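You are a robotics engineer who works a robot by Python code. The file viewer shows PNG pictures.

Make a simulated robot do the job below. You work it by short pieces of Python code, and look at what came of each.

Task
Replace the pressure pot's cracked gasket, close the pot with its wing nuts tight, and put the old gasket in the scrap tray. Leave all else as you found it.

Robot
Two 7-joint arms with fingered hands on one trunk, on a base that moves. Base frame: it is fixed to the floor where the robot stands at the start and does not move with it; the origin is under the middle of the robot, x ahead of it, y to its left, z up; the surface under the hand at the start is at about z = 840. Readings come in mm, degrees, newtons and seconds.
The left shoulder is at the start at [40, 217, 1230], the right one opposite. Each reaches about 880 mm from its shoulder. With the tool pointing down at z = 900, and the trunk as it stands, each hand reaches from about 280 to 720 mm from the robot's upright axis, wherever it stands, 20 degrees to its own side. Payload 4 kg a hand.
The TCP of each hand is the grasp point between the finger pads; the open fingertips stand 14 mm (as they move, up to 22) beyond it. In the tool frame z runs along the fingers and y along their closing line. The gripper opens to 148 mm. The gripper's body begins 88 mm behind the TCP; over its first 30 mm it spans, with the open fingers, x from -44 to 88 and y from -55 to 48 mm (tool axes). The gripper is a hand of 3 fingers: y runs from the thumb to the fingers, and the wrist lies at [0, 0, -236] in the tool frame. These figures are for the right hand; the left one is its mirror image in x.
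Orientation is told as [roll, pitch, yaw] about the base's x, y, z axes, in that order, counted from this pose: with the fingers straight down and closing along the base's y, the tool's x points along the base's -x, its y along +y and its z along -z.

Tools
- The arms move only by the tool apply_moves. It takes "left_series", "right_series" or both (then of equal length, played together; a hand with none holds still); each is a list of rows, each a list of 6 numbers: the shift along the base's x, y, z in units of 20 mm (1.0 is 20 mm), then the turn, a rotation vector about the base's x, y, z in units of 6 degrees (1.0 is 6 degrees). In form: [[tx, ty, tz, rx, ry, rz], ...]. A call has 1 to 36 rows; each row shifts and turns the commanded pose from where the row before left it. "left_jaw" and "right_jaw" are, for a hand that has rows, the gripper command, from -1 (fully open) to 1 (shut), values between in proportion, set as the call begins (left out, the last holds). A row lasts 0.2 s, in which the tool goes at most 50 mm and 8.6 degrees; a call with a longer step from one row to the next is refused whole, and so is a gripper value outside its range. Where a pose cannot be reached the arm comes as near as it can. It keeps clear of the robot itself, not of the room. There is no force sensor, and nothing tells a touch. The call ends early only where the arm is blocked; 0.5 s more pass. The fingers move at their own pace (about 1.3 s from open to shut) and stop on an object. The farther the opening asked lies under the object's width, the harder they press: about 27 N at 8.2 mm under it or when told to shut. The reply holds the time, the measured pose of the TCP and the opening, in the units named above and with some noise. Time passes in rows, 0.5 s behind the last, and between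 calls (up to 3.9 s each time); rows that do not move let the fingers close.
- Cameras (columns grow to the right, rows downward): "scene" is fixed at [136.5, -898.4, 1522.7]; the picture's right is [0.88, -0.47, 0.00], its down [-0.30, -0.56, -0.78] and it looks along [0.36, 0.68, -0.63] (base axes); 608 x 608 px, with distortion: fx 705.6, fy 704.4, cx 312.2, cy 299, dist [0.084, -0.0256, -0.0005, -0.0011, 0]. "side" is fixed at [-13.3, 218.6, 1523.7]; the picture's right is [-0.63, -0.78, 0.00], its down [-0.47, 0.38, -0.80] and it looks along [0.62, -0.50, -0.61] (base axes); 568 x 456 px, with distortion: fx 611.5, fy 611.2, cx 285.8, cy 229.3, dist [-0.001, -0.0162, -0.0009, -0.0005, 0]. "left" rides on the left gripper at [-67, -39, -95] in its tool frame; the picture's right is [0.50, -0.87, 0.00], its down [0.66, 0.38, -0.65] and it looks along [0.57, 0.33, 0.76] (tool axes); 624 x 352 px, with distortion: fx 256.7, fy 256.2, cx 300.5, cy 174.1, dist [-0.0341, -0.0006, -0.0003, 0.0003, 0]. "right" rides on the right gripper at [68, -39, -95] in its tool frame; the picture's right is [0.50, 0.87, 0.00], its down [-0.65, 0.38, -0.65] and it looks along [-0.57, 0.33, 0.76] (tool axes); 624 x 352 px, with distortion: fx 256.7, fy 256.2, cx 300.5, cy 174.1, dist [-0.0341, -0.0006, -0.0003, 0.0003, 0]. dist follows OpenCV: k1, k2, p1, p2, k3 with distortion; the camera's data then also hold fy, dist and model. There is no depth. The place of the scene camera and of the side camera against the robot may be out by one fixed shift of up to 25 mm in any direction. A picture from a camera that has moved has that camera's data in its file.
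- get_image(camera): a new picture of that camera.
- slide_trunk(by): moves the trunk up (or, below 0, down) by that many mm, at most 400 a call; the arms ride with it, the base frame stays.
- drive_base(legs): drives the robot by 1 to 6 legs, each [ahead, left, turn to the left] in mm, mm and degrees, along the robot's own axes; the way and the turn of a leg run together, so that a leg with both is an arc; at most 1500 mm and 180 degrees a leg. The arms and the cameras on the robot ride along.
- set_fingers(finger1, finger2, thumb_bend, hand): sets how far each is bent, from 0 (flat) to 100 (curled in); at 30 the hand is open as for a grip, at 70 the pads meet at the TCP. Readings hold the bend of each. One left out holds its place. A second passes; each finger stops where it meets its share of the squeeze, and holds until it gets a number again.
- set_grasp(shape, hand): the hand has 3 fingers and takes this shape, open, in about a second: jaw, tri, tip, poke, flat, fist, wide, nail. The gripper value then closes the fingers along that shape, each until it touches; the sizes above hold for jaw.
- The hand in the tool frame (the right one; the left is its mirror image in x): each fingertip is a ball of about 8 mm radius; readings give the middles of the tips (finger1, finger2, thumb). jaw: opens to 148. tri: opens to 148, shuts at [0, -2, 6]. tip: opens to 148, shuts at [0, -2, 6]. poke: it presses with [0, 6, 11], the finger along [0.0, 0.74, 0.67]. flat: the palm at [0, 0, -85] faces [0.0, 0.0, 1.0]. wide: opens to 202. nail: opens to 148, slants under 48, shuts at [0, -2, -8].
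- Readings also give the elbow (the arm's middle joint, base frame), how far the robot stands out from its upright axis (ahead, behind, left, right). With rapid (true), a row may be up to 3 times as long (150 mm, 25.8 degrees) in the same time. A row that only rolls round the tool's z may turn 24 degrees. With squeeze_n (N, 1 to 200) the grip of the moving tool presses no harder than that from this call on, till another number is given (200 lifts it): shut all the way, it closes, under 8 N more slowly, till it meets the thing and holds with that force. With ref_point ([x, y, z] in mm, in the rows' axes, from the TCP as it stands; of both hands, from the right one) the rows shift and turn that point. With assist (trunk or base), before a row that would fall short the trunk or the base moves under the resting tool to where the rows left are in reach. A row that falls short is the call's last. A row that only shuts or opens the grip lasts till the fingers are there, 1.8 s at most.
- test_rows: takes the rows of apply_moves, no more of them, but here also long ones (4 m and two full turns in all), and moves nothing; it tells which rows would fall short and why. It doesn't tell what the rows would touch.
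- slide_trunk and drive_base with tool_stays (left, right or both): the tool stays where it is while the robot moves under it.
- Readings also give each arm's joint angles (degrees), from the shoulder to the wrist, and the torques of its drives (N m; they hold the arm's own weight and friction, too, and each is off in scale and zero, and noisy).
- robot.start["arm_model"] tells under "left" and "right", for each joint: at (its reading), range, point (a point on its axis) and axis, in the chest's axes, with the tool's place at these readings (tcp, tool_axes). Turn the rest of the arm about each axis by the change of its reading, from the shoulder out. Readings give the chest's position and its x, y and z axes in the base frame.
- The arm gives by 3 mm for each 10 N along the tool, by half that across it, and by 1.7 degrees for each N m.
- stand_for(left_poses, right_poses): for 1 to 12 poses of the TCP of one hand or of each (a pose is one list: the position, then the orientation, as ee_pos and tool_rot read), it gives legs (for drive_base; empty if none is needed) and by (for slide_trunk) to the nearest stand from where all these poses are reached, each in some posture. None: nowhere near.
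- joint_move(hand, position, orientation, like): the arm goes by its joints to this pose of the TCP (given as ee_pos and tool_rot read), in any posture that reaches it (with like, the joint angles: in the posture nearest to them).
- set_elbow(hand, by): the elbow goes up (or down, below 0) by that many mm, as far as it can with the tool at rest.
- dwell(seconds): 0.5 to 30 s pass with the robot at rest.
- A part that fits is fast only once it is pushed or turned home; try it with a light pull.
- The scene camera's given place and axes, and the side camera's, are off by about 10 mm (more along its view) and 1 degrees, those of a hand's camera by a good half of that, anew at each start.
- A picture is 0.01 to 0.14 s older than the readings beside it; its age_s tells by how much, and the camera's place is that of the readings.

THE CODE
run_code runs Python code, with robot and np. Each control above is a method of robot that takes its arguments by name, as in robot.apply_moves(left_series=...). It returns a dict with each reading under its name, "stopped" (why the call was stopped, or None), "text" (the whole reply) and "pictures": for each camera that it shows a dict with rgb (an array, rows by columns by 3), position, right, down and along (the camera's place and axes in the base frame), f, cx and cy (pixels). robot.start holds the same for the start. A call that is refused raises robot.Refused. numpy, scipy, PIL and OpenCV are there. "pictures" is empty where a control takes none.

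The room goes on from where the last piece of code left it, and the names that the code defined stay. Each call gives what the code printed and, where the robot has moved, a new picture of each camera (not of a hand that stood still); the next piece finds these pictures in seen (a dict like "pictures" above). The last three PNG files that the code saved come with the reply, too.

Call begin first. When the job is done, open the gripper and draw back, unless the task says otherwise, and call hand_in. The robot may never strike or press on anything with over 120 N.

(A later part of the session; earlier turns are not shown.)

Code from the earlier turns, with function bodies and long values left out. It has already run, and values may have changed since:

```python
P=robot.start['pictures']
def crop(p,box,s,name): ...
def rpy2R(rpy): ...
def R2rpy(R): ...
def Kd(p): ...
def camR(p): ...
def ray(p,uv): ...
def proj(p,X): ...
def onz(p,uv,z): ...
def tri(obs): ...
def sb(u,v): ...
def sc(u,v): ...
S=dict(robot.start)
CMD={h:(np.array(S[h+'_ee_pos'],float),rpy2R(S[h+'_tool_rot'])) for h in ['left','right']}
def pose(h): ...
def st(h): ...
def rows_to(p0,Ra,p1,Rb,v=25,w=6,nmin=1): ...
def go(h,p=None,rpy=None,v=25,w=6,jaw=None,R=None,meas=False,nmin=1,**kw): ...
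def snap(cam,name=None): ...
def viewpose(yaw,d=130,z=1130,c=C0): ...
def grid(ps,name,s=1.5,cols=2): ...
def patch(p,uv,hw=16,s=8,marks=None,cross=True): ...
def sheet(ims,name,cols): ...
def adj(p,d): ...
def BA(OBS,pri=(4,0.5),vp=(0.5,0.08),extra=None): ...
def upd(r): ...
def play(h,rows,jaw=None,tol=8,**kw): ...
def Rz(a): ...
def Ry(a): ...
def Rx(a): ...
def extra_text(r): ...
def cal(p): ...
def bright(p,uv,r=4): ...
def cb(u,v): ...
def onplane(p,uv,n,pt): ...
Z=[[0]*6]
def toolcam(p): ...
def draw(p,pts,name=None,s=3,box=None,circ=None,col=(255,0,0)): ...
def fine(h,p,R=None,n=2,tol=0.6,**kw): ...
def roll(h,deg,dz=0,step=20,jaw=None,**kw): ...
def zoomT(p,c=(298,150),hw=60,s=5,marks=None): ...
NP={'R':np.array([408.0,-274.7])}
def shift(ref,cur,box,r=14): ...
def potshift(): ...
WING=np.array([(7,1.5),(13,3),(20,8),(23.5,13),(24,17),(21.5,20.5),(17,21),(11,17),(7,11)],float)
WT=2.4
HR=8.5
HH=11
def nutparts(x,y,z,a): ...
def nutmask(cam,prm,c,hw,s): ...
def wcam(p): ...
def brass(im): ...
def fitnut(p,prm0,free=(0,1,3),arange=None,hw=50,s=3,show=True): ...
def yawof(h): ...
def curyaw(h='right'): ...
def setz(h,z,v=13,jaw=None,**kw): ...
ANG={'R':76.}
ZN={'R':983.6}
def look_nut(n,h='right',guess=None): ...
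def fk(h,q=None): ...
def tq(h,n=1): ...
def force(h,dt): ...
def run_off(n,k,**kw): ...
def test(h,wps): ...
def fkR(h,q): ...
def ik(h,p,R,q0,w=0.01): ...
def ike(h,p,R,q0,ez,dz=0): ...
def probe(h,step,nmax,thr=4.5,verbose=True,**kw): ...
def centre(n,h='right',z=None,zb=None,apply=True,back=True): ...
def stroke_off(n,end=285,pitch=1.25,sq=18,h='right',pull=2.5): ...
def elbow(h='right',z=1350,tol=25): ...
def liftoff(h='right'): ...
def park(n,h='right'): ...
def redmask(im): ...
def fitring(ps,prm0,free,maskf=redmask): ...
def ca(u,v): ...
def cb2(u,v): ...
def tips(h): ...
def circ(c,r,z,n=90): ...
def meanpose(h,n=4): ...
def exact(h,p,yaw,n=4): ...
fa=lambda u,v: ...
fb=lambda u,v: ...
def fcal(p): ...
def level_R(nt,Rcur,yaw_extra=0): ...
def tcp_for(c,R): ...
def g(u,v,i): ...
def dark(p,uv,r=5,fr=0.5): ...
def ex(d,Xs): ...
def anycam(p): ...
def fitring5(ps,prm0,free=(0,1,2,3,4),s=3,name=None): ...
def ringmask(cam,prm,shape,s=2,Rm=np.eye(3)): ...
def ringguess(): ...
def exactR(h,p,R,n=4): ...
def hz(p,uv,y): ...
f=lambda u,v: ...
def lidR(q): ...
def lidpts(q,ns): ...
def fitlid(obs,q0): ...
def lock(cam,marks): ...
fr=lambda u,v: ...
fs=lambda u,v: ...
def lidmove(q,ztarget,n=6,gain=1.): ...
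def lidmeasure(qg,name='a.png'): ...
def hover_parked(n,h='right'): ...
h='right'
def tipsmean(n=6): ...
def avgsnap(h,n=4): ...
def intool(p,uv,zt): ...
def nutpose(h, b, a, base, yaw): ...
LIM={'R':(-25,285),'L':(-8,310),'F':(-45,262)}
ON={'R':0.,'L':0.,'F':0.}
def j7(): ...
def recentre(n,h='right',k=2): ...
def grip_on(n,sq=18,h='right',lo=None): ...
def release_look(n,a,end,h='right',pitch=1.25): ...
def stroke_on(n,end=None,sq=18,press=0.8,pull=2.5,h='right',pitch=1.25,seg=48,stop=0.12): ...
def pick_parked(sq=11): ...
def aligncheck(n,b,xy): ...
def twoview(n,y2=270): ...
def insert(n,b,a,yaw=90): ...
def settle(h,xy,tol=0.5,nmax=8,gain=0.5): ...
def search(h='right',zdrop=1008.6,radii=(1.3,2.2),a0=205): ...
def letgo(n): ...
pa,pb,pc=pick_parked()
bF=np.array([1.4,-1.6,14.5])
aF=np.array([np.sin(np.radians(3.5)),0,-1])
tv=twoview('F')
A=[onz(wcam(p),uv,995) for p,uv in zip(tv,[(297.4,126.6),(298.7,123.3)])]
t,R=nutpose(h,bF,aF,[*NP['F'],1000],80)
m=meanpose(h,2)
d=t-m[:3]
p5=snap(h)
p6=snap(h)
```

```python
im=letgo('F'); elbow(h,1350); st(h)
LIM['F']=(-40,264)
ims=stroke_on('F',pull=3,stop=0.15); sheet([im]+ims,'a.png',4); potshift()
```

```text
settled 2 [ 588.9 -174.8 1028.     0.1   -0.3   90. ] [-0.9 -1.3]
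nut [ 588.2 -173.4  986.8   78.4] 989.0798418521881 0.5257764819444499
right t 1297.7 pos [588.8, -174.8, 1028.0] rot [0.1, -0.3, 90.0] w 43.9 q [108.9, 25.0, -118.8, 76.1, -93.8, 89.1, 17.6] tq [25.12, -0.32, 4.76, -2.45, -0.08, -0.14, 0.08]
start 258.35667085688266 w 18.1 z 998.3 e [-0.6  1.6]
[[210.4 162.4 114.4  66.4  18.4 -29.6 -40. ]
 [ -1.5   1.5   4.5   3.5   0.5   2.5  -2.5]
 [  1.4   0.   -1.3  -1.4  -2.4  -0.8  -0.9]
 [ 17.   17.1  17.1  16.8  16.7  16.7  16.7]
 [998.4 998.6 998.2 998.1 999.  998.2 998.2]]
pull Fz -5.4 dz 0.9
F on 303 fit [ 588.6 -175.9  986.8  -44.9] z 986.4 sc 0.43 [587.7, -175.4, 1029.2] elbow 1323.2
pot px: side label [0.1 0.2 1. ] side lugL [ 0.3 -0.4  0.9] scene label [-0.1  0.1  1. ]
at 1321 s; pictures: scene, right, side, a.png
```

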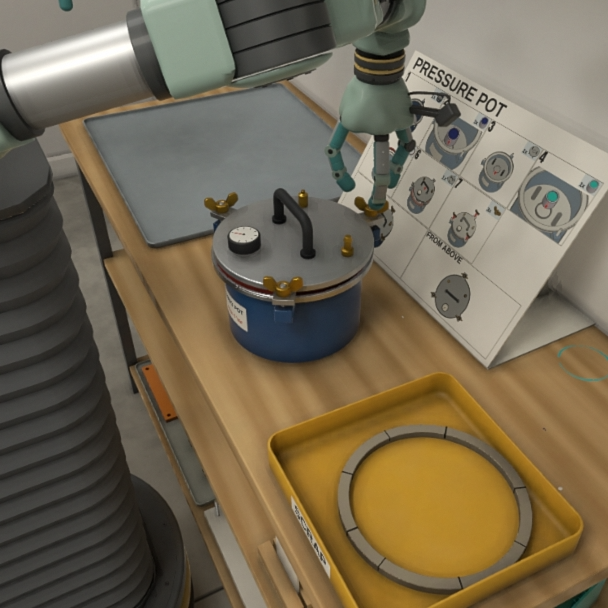

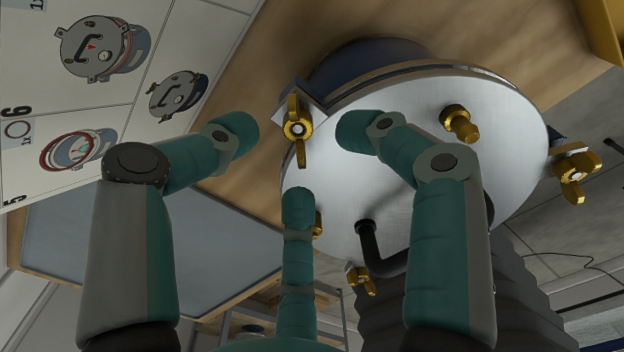

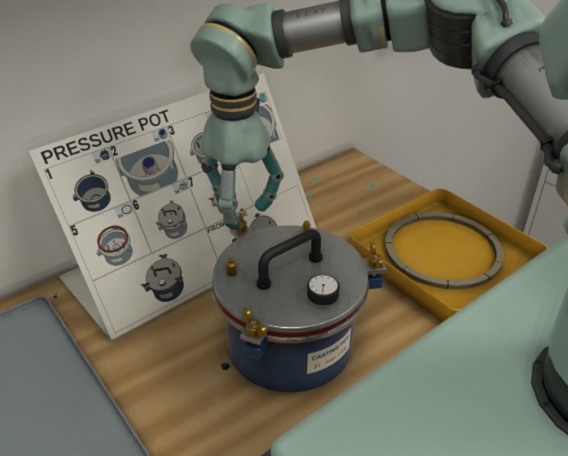

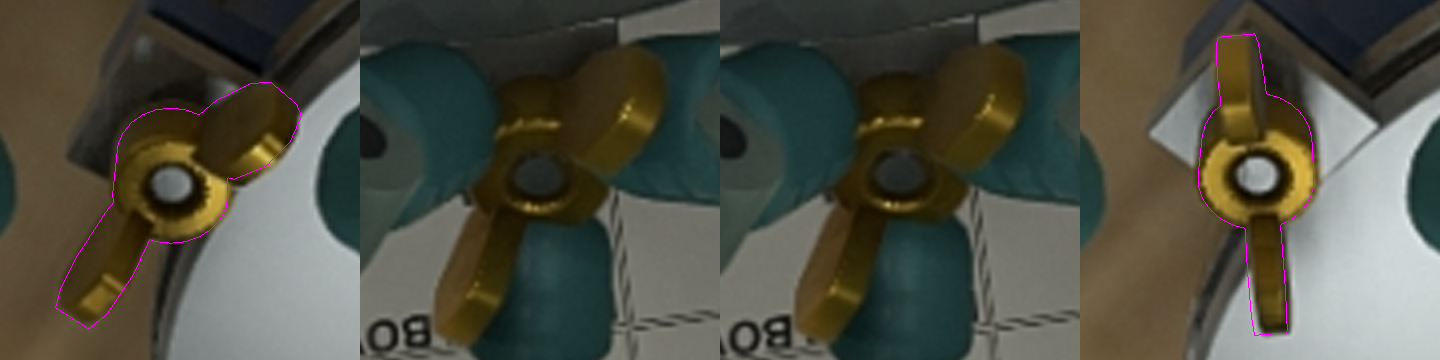

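```python
ims=[]
for i in range(3):
    elbow(h,1350); ims+=stroke_on('F',pull=0,press=0,seg=64,stop=0.14)[1:]
sheet(ims,'a.png',3); potshift()
```

```text
start 135.07881096973472 w 14.5 z 998.2 e [1.4 0.1]
[[ 71.1   7.1 -40. ]
 [  2.   -1.    4. ]
 [ -2.8  -3.   -3.7]
 [ 15.2  14.3  14.9]
 [999.1 998.2 997.3]]
F on 484 fit [ 588.2 -173.9  985.7  -45.8] z 988.9 sc 0.48 [589.0, -174.2, 1026.9] elbow 1335.3
start 134.15907145235713 w 16.4 z 999.0 e [-0.3 -2.1]
[[ 70.2   6.2 -40. ]
 [  6.    8.    8. ]
 [ -0.2   0.4  -4.1]
 [ 16.1  15.7  15.7]
 [999.1 999.8 998.2]]
F on 651 fit [ 587.6 -174.8  985.1  -33. ] z 986.9 sc 0.39 [588.6, -176.8, 1029.2] elbow 1341.3
start 146.95758753728978 w 16.6 z 997.7 e [-0.6  1.1]
[[ 83.   19.  -40. ]
 [  3.5   5.5   5.5]
 [ -1.5  -2.3  -3.5]
 [ 15.7  15.7  15.7]
 [997.8 996.7 997.4]]
F on 836 fit [ 587.9 -175.1  984.5  -37.4] z 985.9 sc 0.40 [588.5, -175.8, 1028.4] elbow 1331.6
pot px: side label [0.1 0.1 1. ] side lugL [-0.7 -0.8  0.9] scene label [-0.1  0.1  1. ]
at 1368 s; pictures: scene, side, a.png
```

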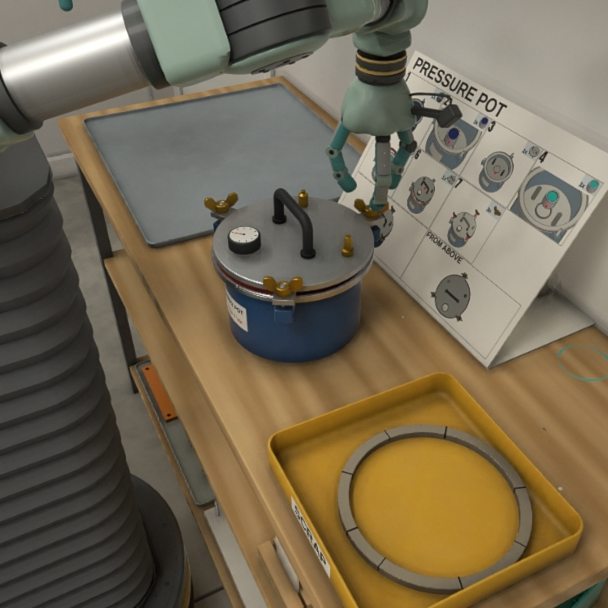

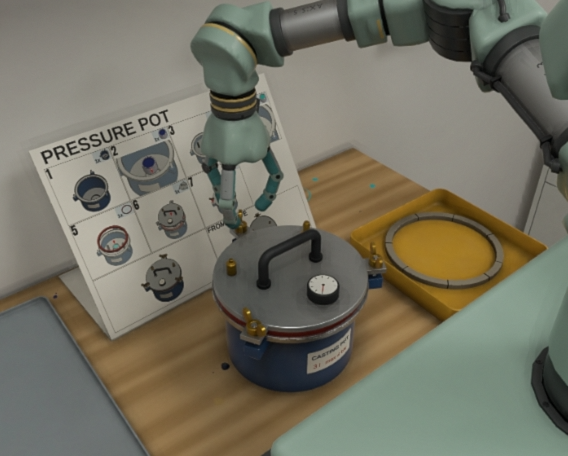

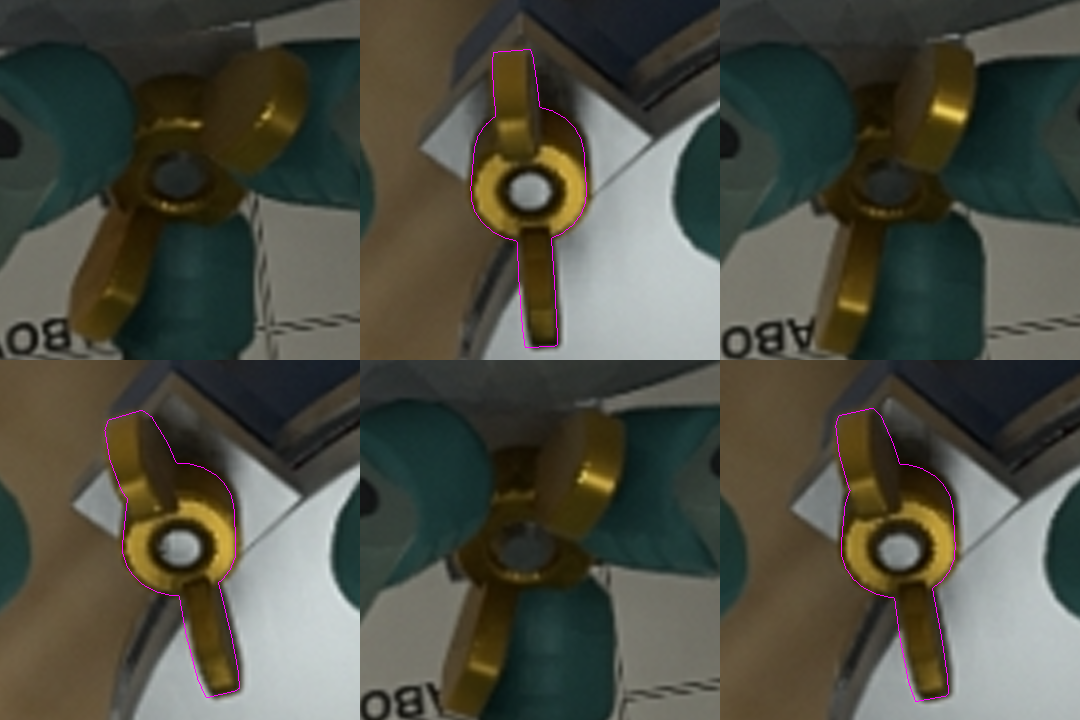

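```python
def nutang(p,n):
    q,sc_,im=fitnut(p,[*NP[n],ZN[n],yawof('right')],free=(0,1,3),arange=yawof('right')+np.arange(-30,46,5),hw=45,s=3); return q[3],im
def snug(n,stop=0.16,seg=15,sq=22,end=None,h='right',look=True):
    end=LIM[n][0] if end is None else end
    a,zg,e=grip_on(n,sq); t0=tq(h,2); print('start',a,'w',S[h+'_grip_width'],S[h+'_ee_pos'],'j7',t0[6])
    y=a; log=[]; hit=False
    while y>end+0.5:
        d=min(seg,y-end); roll(h,-d,step=7.5); y-=d
        log.append((y,ON[n]+a-y,j7()*100,S[h+'_grip_width']))
        if j7()>stop:
            t=tq(h,3)[6]
            if t>stop: hit=True; print('torque',t); break
    print(np.array(log).T); pe=snap(h)
    im=release_look(n,a,y)
    return hit,[patch(pe,(298,160),45,4,cross=False),im]
ims=[]
elbow(h,1350); hit,i2=snug('F'); ims+=i2
if not hit:
    elbow(h,1350); hit,i2=snug('F',seg=8); ims+=i2
sheet(ims,'a.png',2); potshift()
```

```text
start 142.5757178569752 w 12.8 [587.6, -174.4, 1000.3] j7 0.03
[[ 127.6  112.6   97.6   82.6   67.6   52.6   37.6   22.6    7.6   -7.4  -22.4  -37.4  -40. ]
 [ 850.8  865.8  880.8  895.8  910.8  925.8  940.8  955.8  970.8  985.8 1000.8 1015.8 1018.4]
 [  11.     9.    10.     8.     8.     7.     8.    10.     9.     8.     6.    10.     8. ]
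 [  13.6   13.6   13.5   13.8   13.9   13.9   13.9   13.9   13.9   13.9   13.9   13.9   13.9]]
F on 1022 fit [ 587.4 -175.1  983.8  -43.5] z 985.4 sc 0.41 [588.4, -176.3, 1028.6] elbow 1336.4
start 136.492522580742 w 12.0 [586.4, -174.3, 999.6] j7 0.025
torque 0.18333333333333335
[[ 128.5  120.5  112.5  104.5   96.5   88.5   80.5   72.5   64.5   56.5   48.5   40.5   32.5   24.5   16.5    8.5    0.5   -7.5  -15.5  -23.5  -31.5  -39.5]
 [1029.9 1037.9 1045.9 1053.9 1061.9 1069.9 1077.9 1085.9 1093.9 1101.9 1109.9 1117.9 1125.9 1133.9 1141.9 1149.9 1157.9 1165.9 1173.9 1181.9 1189.9 1197.9]
 [   9.     6.    10.     6.     5.     7.     9.     8.    11.     9.     9.     9.    11.    14.    13.    11.    11.    14.    12.    17.    17.    21. ]
 [  13.    13.    13.1   13.1   13.1   13.1   13.    13.1   13.1   13.1   13.1   13.1   13.1   13.1   13.1   13.1   13.1   13.1   13.1   13.1   13.1   12.9]]
F on 1192 fit [ 587.9 -175.6  983.2  -33.9] z 983.7 sc 0.34 [588.7, -176.4, 1028.0] elbow 1331.3
pot px: side label [0.1 0.2 1. ] side lugL [-0.5 -0.2  0.9] scene label [-0.1  0.1  1. ]
at 1421 s; pictures: scene, side, a.png
```

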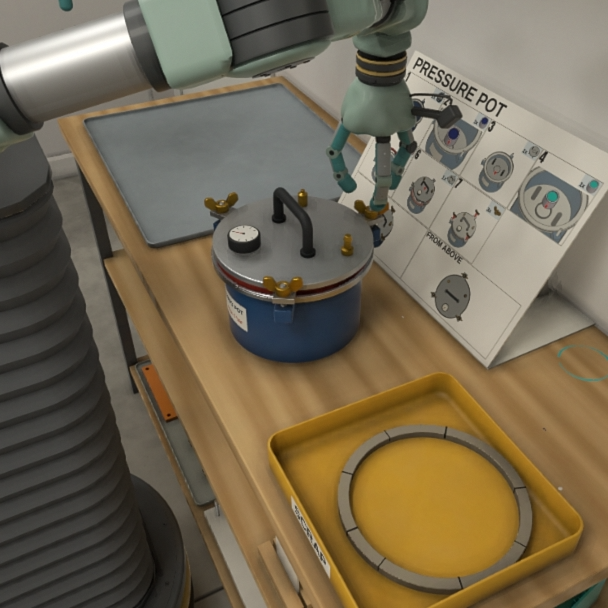

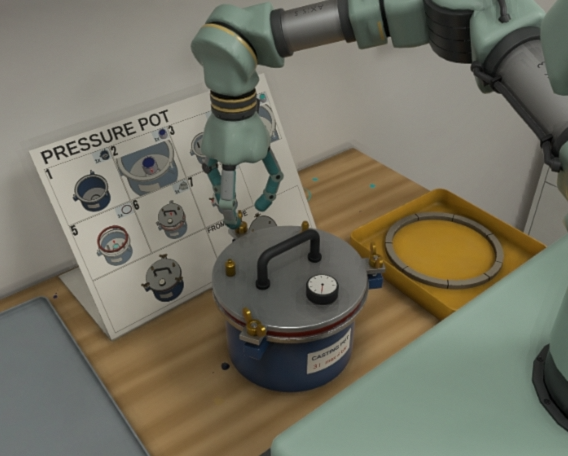

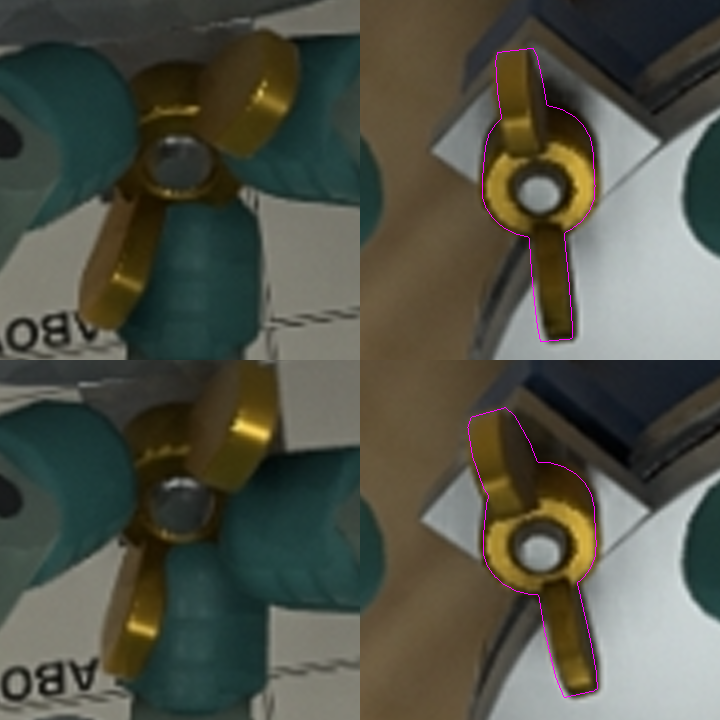

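```python
a=avgsnap('scene',3); b=avgsnap('side',3)
sheet([patch(P['scene'],(290,265),90,3,cross=False),patch(a,(290,265),90,3,cross=False),patch(P['side'],(300,295),90,3,cross=False),patch(b,(300,295),90,3,cross=False)],'a.png',2)
print('gauge scene',shift(P['scene'],a,(226,224,264,256)),'gauge side',shift(P['side'],b,(304,272,342,308)),'handle scene',shift(P['scene'],a,(270,186,318,262)),'handle side',shift(P['side'],b,(254,228,326,292)))
```

```text
gauge scene [ 0.6 -1.   1. ] gauge side [-1.  -0.8  1. ] handle scene [ 0.4 -0.8  0.9] handle side [-0.9 -0.5  1. ]
at 1421 s; pictures: a.png
```

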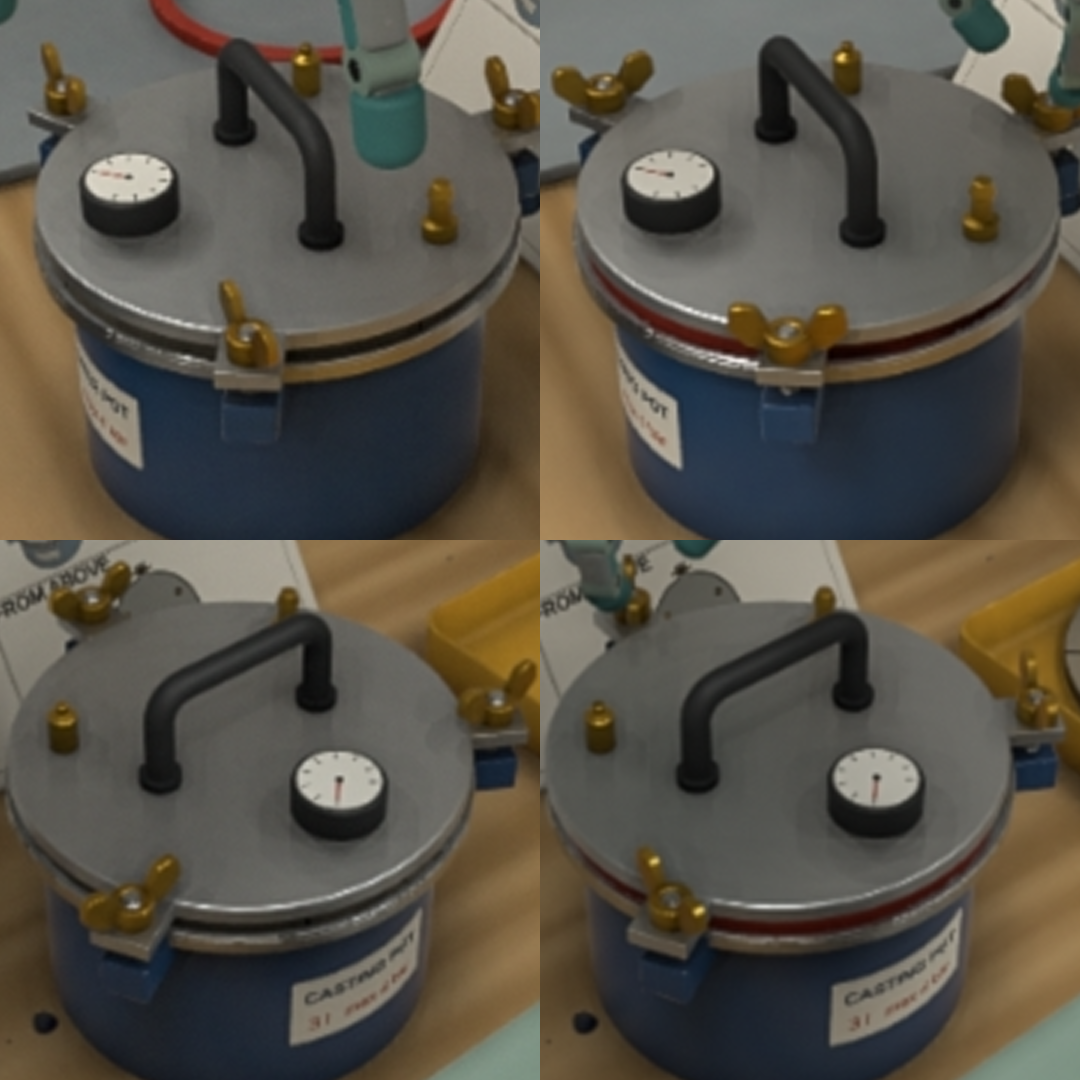

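```python
def liddisp():
    a=avgsnap('scene',2); b=avgsnap('side',2); out=[]
    for Xp,b1,b2 in [((402,-172,1000),(226,224,264,256),(304,272,342,308)),((469,-173,1010),(270,186,318,262),(254,228,326,292))]:
        s=np.r_[shift(P['scene'],a,b1)[:2],shift(P['side'],b,b2)[:2]]; Xp=np.array(Xp,float)
        f=lambda X_:np.r_[proj(P['scene'],X_)[0],proj(P['side'],X_)[0]]
        J=np.array([f(Xp+e)-f(Xp) for e in np.eye(3)]).T; out.append(np.linalg.lstsq(J,s,rcond=None)[0])
    print('lid shift at gauge',np.round(out[0],2).tolist(),'at handle',np.round(out[1],2).tolist()); return a,b
def grip_deep(n,a,sq=22,zg=997.7,h='right'):
    d=a-curyaw(h)
    if abs(d)>1: roll(h,d,step=24)
    recentre(n); setz(h,zg+2.5); play(h,Z,jaw=0.55)
    for i in range(7):
        m=meanpose(h,2)
        if m[2]<zg+0.4: break
        e=NP[n]-m[:2]; e=np.where(abs(e)>0.7,e*.5,0)
        play(h,[[e[0]/20,e[1]/20,-min(1.2,max(.6,(m[2]-zg)*.6))/20,0,0,0]])
    play(h,Z,jaw=1,squeeze_n=sq); print('grip',m[:3],'w',S[h+'_grip_width'],'steps',i)
liddisp()
elbow(h,1350)
a=ANG['F']+180; grip_deep('F',a); log=[]
for i in range(8): roll(h,9,step=4.5); log.append(j7()*100)
print(np.array(log)); pe=snap(h)
im=release_look('F',a,a+72-20); liddisp()
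sheet([patch(pe,(298,160),45,4,cross=False),im],'a.png',2)
```

```text
lid shift at gauge [1.2, 0.61, 0.87] at handle [1.01, 0.73, 0.63]
grip [ 588.4 -174.7  997. ] w 16.3 steps 2
[ 8. -4. -7. -6. -3. -6. -3. -1.]
F on 1132 fit [ 586.8 -175.   983.   206.1] z 985.0 sc 0.58 [587.1, -175.7, 1028.0] elbow 1332.8
lid shift at gauge [1.24, -0.03, 0.4] at handle [1.37, 0.08, -0.15]
at 1443 s; pictures: scene, side, a.png
```

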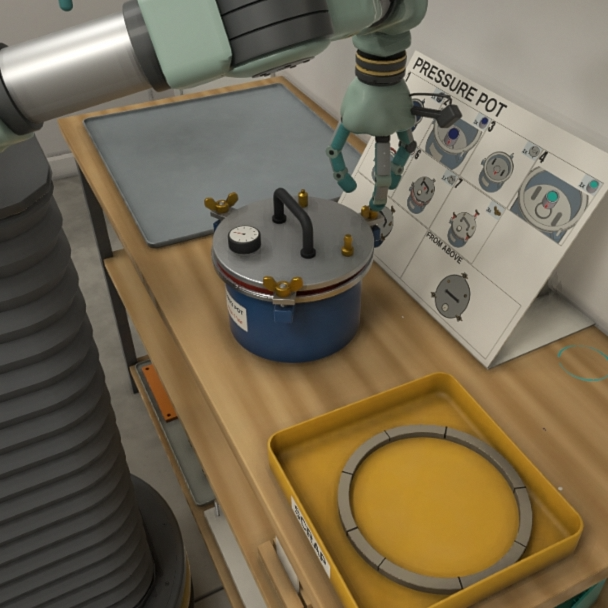

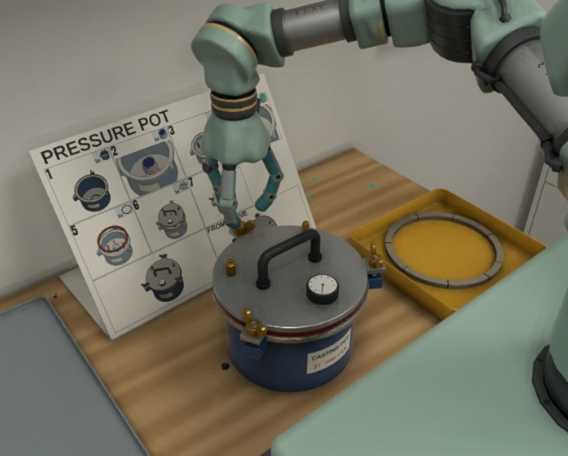

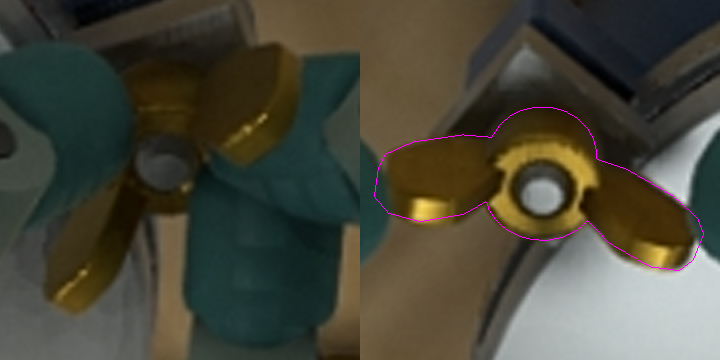

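```python
def goto(n):
    c=CMD[h][0]; go(h,[c[0],c[1],1085],[0,0,90],v=15)
    go(h,[*NP[n],1085],[0,0,90],v=22); elbow(h,1350)
    go(h,[*NP[n],1031],[0,0,90],v=14); exact(h,[*NP[n],1028],90,n=2)
    q,q2,sc_,im,p=look_nut(n,h,guess=ANG[n]); print(n,'now',q,'was',ANG[n],sc_)
def snug(n,stop=0.16,seg=15,sq=22,end=None,h='right',zg=997.9):
    end=LIM[n][0] if end is None else end
    hi=LIM[n][1]; a=hi-((hi-ANG[n])%180)
    grip_deep(n,a,sq,zg); print('start',a,'j7',j7())
    y=a; log=[]; hit=False
    while y>end+0.5:
        d=min(seg,y-end); roll(h,-d,step=7.5); y-=d
        log.append((y,ON[n]+a-y,j7()*100,S[h+'_grip_width']))
        if j7()>stop:
            t=tq(h,3)[6]
            if t>stop: hit=True; print('torque',t); break
    print(np.array(log).T); pe=snap(h)
    im=release_look(n,a,y)
    return hit,[patch(pe,(298,160),45,4,cross=False),im]
goto('R'); ims=[]
hit,i2=snug('R',stop=0.15); ims+=i2
if not hit:
    elbow(h,1350); hit,i2=snug('R',seg=8,stop=0.15); ims+=i2
sheet(ims,'a.png',2); potshift(); _=liddisp()
```

```text
R now [ 408.1 -274.8  983.8  -31.4] was -31.955261774290346 0.42940797262784375
grip [ 407.6 -277.3  998. ] w 14.9 steps 2
start 148.04473822570964 j7 -0.02
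[[ 133.   118.   103.    88.    73.    58.    43.    28.    13.    -2.   -17.   -25. ]
 [ 855.   870.   885.   900.   915.   930.   945.   960.   975.   990.  1005.  1013. ]
 [   3.    12.     9.    11.    11.    10.     9.    12.     9.    11.    10.     8. ]
 [  14.9   14.9   14.9   15.    14.9   14.9   14.9   14.9   14.9   14.9   14.9   14.9]]
R on 1010 fit [ 408.5 -274.7  983.8  -22. ] z 984.7 sc 0.42 [408.9, -274.2, 1027.8] elbow 1323.8
grip [ 407.4 -275.   998.2] w 18.7 steps 4
start 157.97664385413344 j7 0.05
[[ 150.   142.   134.   126.   118.   110.   102.    94.    86.    78.    70.    62.    54.    46.    38.    30.    22.    14.     6.    -2.   -10.   -18.
   -25. ]
 [1018.  1026.  1034.  1042.  1050.  1058.  1066.  1074.  1082.  1090.  1098.  1106.  1114.  1122.  1130.  1138.  1146.  1154.  1162.  1170.  1178.  1186.
  1193. ]
 [   4.     9.    12.    10.    10.     9.    11.     7.     8.     9.    11.     9.     7.     8.    12.    10.    12.    15.    15.    15.    11.    18.
    12. ]
 [  17.9   18.1   18.2   18.5   18.5   18.8   18.8   18.2   18.2   18.2   18.2   18.4   17.5   17.8   18.1   18.1   17.7   17.4   16.9   16.9   16.2   16.1
    16.1]]
R on 1172 fit [ 408.7 -275.2  983.2   -4.5] z 983.2 sc 0.60 [409.3, -274.3, 1027.3] elbow 1320.9
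pot px: side label [0.  0.1 1. ] side lugL [-0.2 -0.2  0.9] scene label [-0.1  0.1  1. ]
lid shift at gauge [1.45, 0.17, 0.01] at handle [1.34, 0.11, -0.61]
at 1517 s; pictures: scene, right, side, a.png
```

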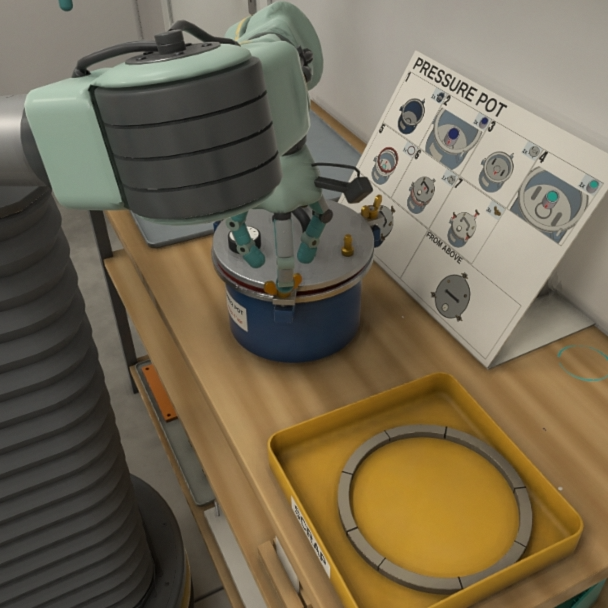

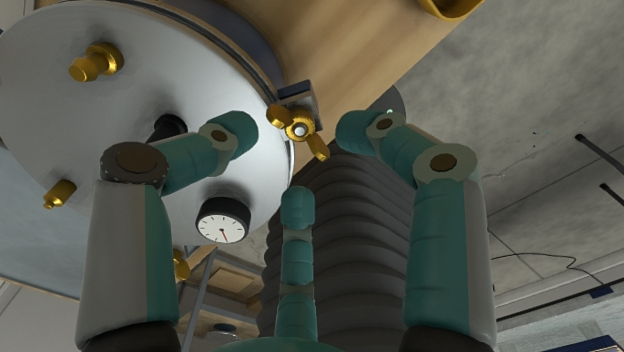

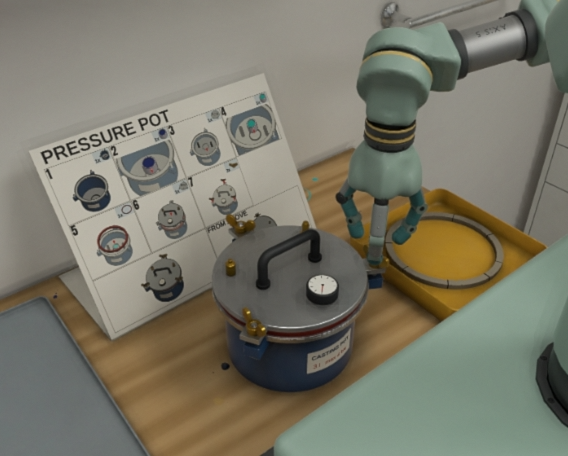

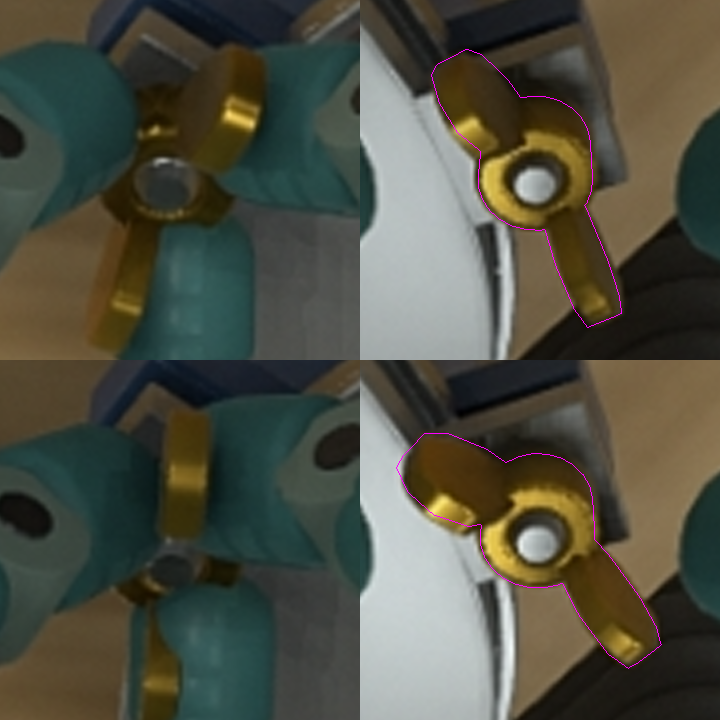

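```python
goto('L'); ims=[]
hit,i2=snug('L',stop=0.19); ims+=i2
if not hit:
    elbow(h,1350); hit,i2=snug('L',seg=8,stop=0.19); ims+=i2
sheet(ims,'a.png',2); potshift(); _=liddisp()
```

```text
L now [409.9 -69.3 983.9  -4.7] was -4.582406611072378 0.6965481418144093
grip [410.7 -68.2 997.3] w 13.9 steps 2
start 175.41759338892763 j7 -0.01
[[ 160.4  145.4  130.4  115.4  100.4   85.4   70.4   55.4   40.4   25.4   10.4   -4.6   -8. ]
 [ 834.2  849.2  864.2  879.2  894.2  909.2  924.2  939.2  954.2  969.2  984.2  999.2 1002.6]
 [   8.     7.     9.     8.     9.     8.    10.     8.    12.     7.     6.     9.     9. ]
 [  13.3   13.3   13.4   12.9   12.9   12.9   12.9   12.9   12.9   12.9   12.9   12.9   12.9]]
L on 1006 fit [410.7 -69.7 983.9 -11.6] z 983.3 sc 0.49 [410.0, -69.7, 1028.1] elbow 1325.1
grip [411.  -68.  997.9] w 12.8 steps 3
start 168.43371813317532 j7 0.08
[[ 160.4  152.4  144.4  136.4  128.4  120.4  112.4  104.4   96.4   88.4   80.4   72.4   64.4   56.4   48.4   40.4   32.4   24.4   16.4    8.4    0.4   -7.6]
 [1014.1 1022.1 1030.1 1038.1 1046.1 1054.1 1062.1 1070.1 1078.1 1086.1 1094.1 1102.1 1110.1 1118.1 1126.1 1134.1 1142.1 1150.1 1158.1 1166.1 1174.1 1182.1]
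 [   7.     7.     7.     5.     6.     9.     9.    10.    12.    10.     5.     9.    12.    14.     6.    12.    14.    11.     8.     1.    12.    18. ]
 [  11.8   11.9   11.9   11.9   12.    12.    11.9   11.4   11.4   11.4   12.1   12.1   11.    10.9   10.9   11.1   11.    10.9   11.    11.8   10.5   10.6]]
L on 1154 fit [411.7 -69.1 983.3  20.7] z 983.2 sc 0.60 [410.9, -70.4, 1028.1] elbow 1315.1
pot px: side label [0.1 0.1 1. ] side lugL [-0.1 -0.2  0.9] scene label [-0.   0.1  1. ]
lid shift at gauge [1.23, -0.08, -0.12] at handle [0.97, -0.11, -0.51]
at 1587 s; pictures: scene, right, side, a.png
```

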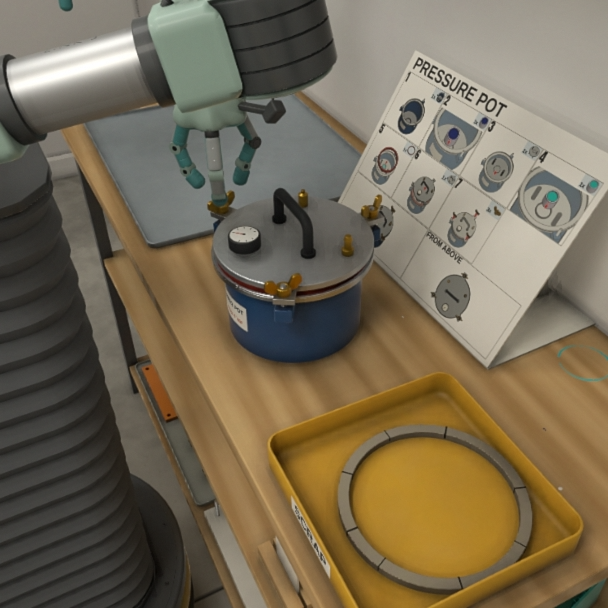

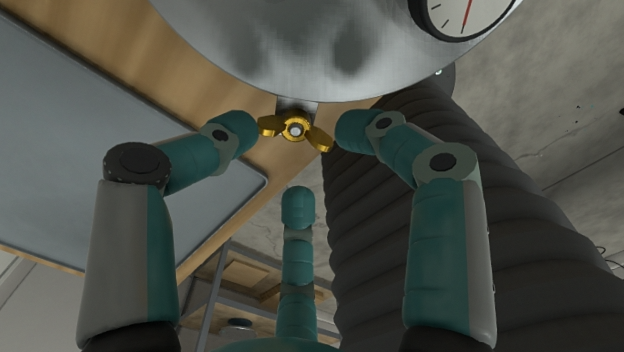

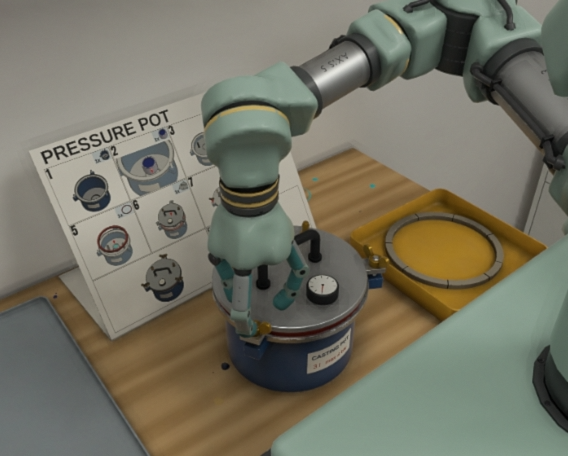

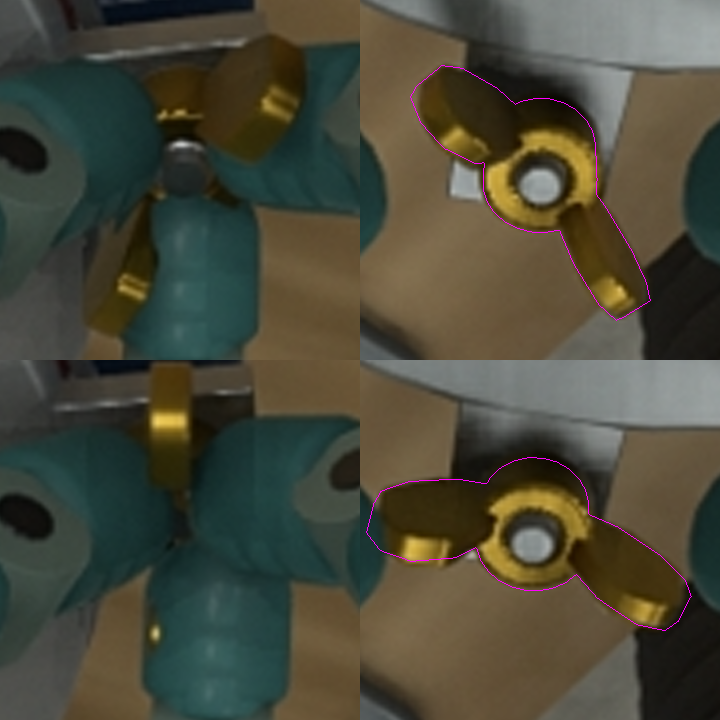

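```python
print(WING,WT,HR,HH)
play(h,Z,jaw=0.54,squeeze_n=200); T=tipsmean(3)[0]; print(T,S['right_grip_width'])
YO=11.3
def fork_pose(n,yaw,z): return np.array([*NP[n],z])-rpy2R([0,0,yaw])@np.array([0,YO,0])
def fork_enter(n,z=1001.5,lead=55,jaw=0.54):
    hi=LIM[n][1]; y=hi-((hi-(ANG[n]+lead))%180)
    play(h,Z,jaw=jaw,squeeze_n=200)
    d=y-curyaw(h)
    if abs(d)>1: roll(h,d,step=24)
    t=fork_pose(n,y,1028); m=meanpose(h,2); go(h,CMD[h][0]+t-m[:3],v=6); settle(h,t[:2],tol=.9,nmax=3)
    m=meanpose(h,2); t0=tq(h,2); go(h,CMD[h][0]+[0,0,z-m[2]],v=7); m=settle(h,t[:2],tol=.9,nmax=3)
    print('entered',y,m,'force',force(h,tq(h,2)-t0))
    return y
elbow(h,1350)
y=fork_enter('L'); p=snap(h); sheet([patch(p,(305,160),60,5,cross=False)],'a.png',1)
```

```text
[[ 7.   1.5]
 [13.   3. ]
 [20.   8. ]
 [23.5 13. ]
 [24.  17. ]
 [21.5 20.5]
 [17.  21. ]
 [11.  17. ]
 [ 7.  11. ]] 2.4 8.5 11
[[ 20.6  12.3   5.8]
 [-20.7  11.8   6.9]
 [ -0.4 -25.4   6.4]] 34.0
settled 2 [ 398.9  -66.6 1028.1   -0.2   -0.1 -104.4] [ 0.9 -0.1]
settled 2 [ 399.1  -67.1 1001.2   -0.2   -0.1 -104.4] [0.7 0.4]
entered 255.71816940214322 [ 399.1  -67.1 1001.2   -0.2   -0.1 -104.4] force [ 0.3  0.1  0.  -0. ]
at 1609 s; pictures: scene, right, side, a.png
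```

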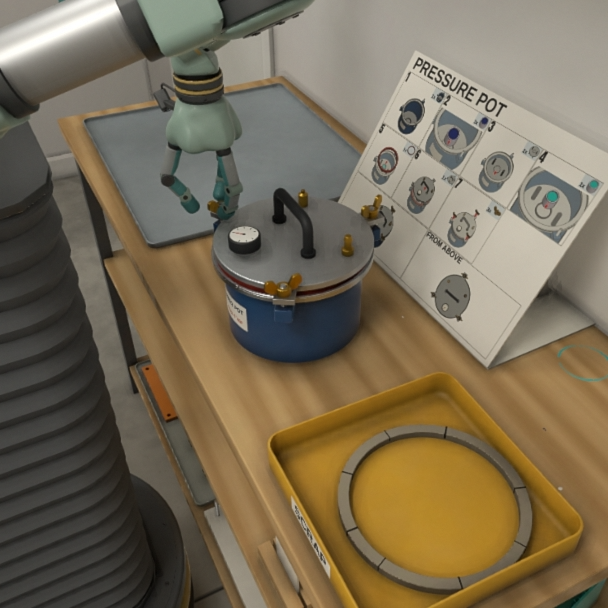

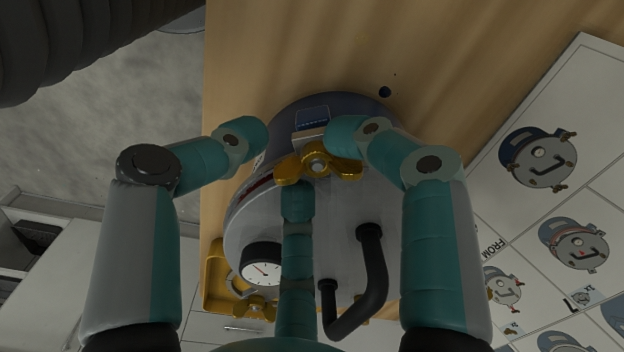

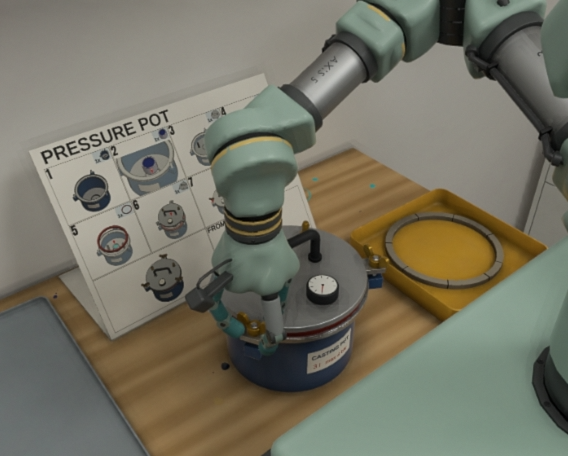

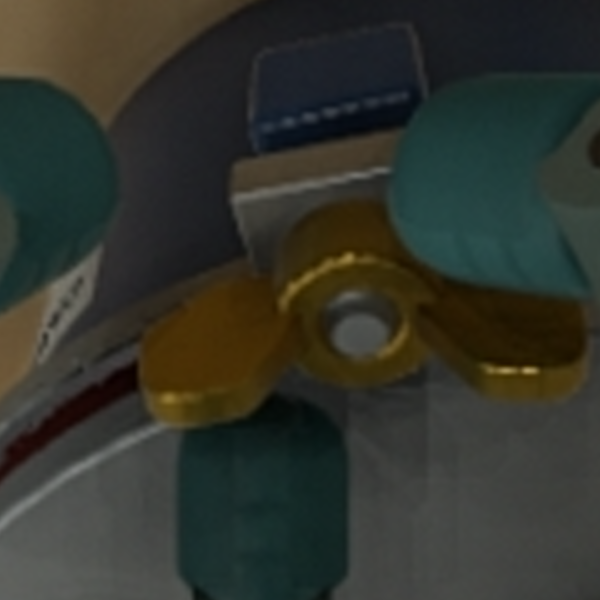

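```python
def fork_turn(n,y,stop=0.36,maxdeg=120,seg=5,fmax=11,t0=None):
    t0=tq(h,3) if t0 is None else t0; log=[]; y0=y; why='range'
    while y0-y<maxdeg and y-seg>=LIM[n][0]:
        d=fork_pose(n,y-seg,0)-fork_pose(n,y,0)
        play(h,[[d[0]/40,d[1]/40,0,0,0,-seg/12]]*2); y-=seg
        T=tq(h,2); F=force(h,T-t0); log.append((y,curyaw(h),T[6]*100,F[0],F[1],F[2],S[h+'_grip_width']))
        if T[6]>stop: why='torque'; break
        if np.hypot(F[0],F[1])>fmax: why='side force'; break
    print(why); print(np.array(log)); print(S['right_fingertips']); return y,t0
def fork_leave(n,y,back=20):
    d=fork_pose(n,y+back,0)-fork_pose(n,y,0)
    play(h,[[d[0]/80,d[1]/80,0,0,0,back/24]]*4+[[0]*6])
    play(h,[[0,0,0.45,0,0,0]]*3)
    play(h,Z,jaw=0.4)
    m=meanpose(h,2); go(h,CMD[h][0]+np.array([*NP[n],1028])-m[:3],v=8); roll(h,100-curyaw(h),step=24); upd(robot.dwell(seconds=.5))
    q,q2,sc_,im,p=look_nut(n,h,guess=y-20)
    d=(ANG[n]-q[3]+20)%180-20; ON[n]+=d; ANG[n]=q[3]; print(n,'turned %.0f'%d,'on %.0f'%ON[n],'fit',q,'sc %.2f'%sc_); return im
y,t0=fork_turn('L',y)
p=snap(h); sheet([patch(p,(305,160),60,5,cross=False)],'a.png',1); potshift()
```

```text
torque
[[250.7 250.7   6.   -0.2  -0.    0.4  34.2]
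 [245.7 245.7   4.5  -0.2  -0.1   0.4  34.2]
 [240.7 240.7   3.    0.1   0.1   0.1  34.2]
 [235.7 235.7   5.5   0.   -0.    0.   34.2]
 [230.7 230.7   3.5  -0.3   0.2   0.1  34.2]
 [225.7 225.7   6.   -0.3   0.2   0.6  33.8]
 [220.7 220.7   8.    0.2   1.5  -1.   33.9]
 [215.7 215.7  21.    1.6   0.9  -2.4  34.5]
 [210.7 210.7  18.    2.8   1.7  -2.9  34.3]
 [205.7 205.7  20.5   3.3   0.3  -1.4  34.3]
 [200.7 200.7  22.5   4.2   0.6  -2.2  34.3]
 [195.7 195.7  26.5   4.5  -0.3  -0.7  34.1]
 [190.7 190.7  26.5   3.8   1.2  -1.8  33.8]
 [185.7 185.7  28.    4.4  -0.1  -1.   34.4]
 [180.7 180.7  29.5   5.7   2.7  -4.2  34. ]
 [175.7 175.7  30.5   4.8   2.2  -4.1  35.1]
 [170.7 170.7  32.    4.3   1.6  -3.6  33.8]
 [165.7 165.7  32.5   4.2   1.6  -3.6  34.1]
 [160.7 160.7  36.    4.3   2.3  -3.9  34.4]
 [155.7 155.7  37.5   4.4   0.9  -1.9  34.2]]
[[21.2, 11.5, 5.6], [-22.5, 12.5, 6.3], [-0.4, -25.4, 6.4]]
pot px: side label [0.2 0.1 1. ] side lugL [4.4 1.8 0.6] scene label [-0.1  0.1  1. ]
at 1637 s; pictures: scene, right, side, a.png
```

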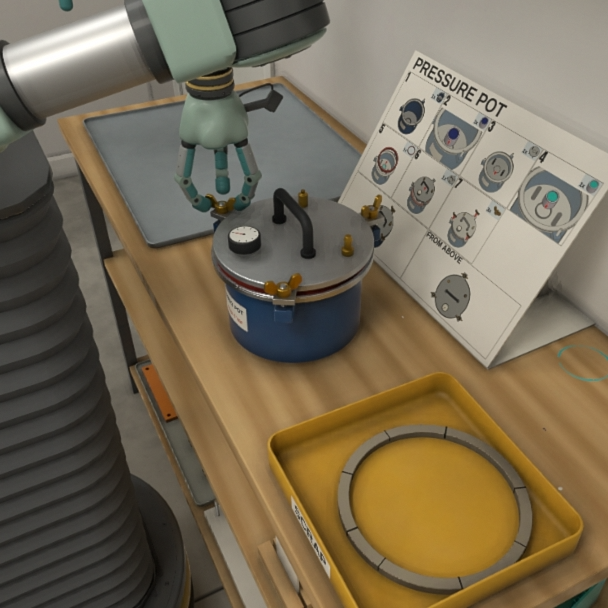

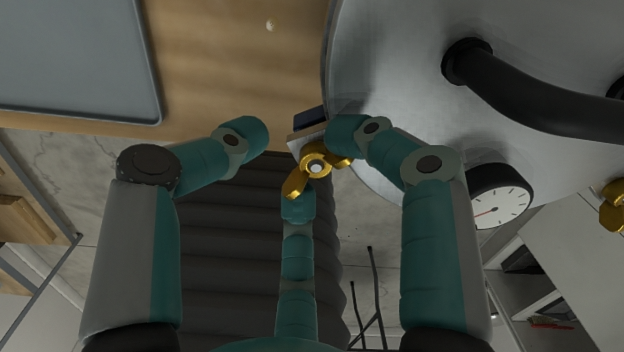

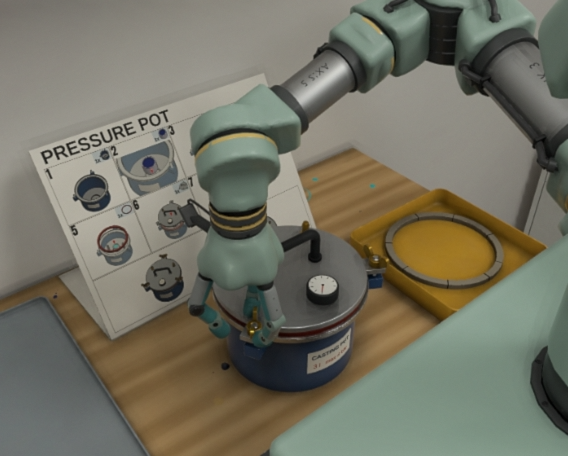

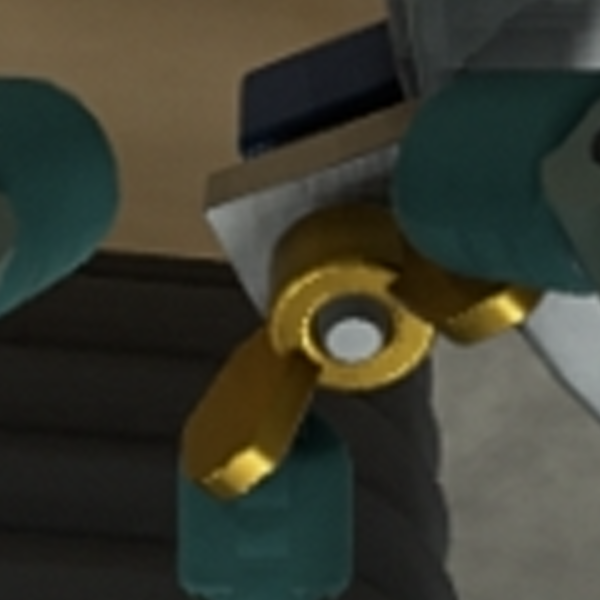

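```python
im1=fork_leave('L',y)
goto('F'); elbow(h,1350)
y=fork_enter('F',lead=45); y,t0=fork_turn('F',y,maxdeg=140)
p=snap(h); im2=fork_leave('F',y)
sheet([im1,patch(p,(305,160),45,4,cross=False),im2],'a.png',3); potshift(); _=liddisp()
```

```text
L turned 64 on 1218 fit [411.9 -68.5 983.  136.7] sc 0.42
F now [ 587.4 -175.1  983.   207. ] was 206.07761316228573 0.5488299264754454
settled 2 [ 577.2 -171.3 1029.1    0.1   -0.4 -109.2] [ 0.2 -1.1]
settled 1 [ 577.7 -171.6 1001.8    0.1   -0.4 -109.2] [-0.3 -0.8]
entered 251.07761316228573 [ 577.7 -171.6 1001.8    0.1   -0.4 -109.2] force [ 0.1 -0.1 -0.3  0. ]
torque
[[246.1 246.1   5.    0.1   0.1   0.3  34.9]
 [241.1 241.1   5.    0.1  -0.1   0.6  34.9]
 [236.1 236.1   6.   -0.4   0.5  -0.2  34.9]
 [231.1 231.1   6.   -1.2   1.3  -0.   34.5]
 [226.1 226.1  10.5  -1.1   1.9  -0.2  34.6]
 [221.1 221.1  11.   -0.8   2.2  -1.7  35.3]
 [216.1 216.1  13.5   0.    1.8  -2.   34.8]
 [211.1 211.1  12.5  -0.7   1.8  -3.   34.8]
 [206.1 206.1  16.5  -0.7   2.1  -0.3  34.3]
 [201.1 201.1  16.    0.4   1.6  -0.3  34.4]
 [196.1 196.1  19.    1.2   0.4   0.4  34.9]
 [191.1 191.1  17.5   0.7   1.6  -1.   33.7]
 [186.1 186.1  19.5  -0.1   3.4  -4.   35.2]
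 [181.1 181.1  19.   -0.1   1.2  -2.9  35.2]
 [176.1 176.1  20.   -0.    0.2  -0.6  35.1]
 [171.1 171.1  22.5   0.    0.9  -2.6  34.5]
 [166.1 166.1  23.   -1.   -1.5  -0.2  34.8]
 [161.1 161.1  29.    0.2  -1.5  -2.   34.9]
 [156.1 156.1  27.5   0.3  -2.8  -1.1  35.2]
 [151.1 151.1  28.5  -0.8  -4.4  -0.5  34.9]
 [146.1 146.1  33.   -1.3  -4.4   0.2  34.3]
 [141.1 141.1  38.5  -1.8  -4.2  -1.6  34.6]]
[[22.7, 11.7, 6.1], [-21.8, 13.1, 6.8], [0.0, -25.8, 6.0]]
F turned 82 on 1214 fit [ 587.7 -175.9  983.   124.2] sc 0.39
pot px: side label [0.1 0.1 1. ] side lugL [-0.2 -0.2  0.9] scene label [-0.1  0.1  1. ]
lid shift at gauge [1.27, 0.06, -0.19] at handle [1.34, 0.19, -0.48]
at 1708 s; pictures: scene, right, side, a.png
```

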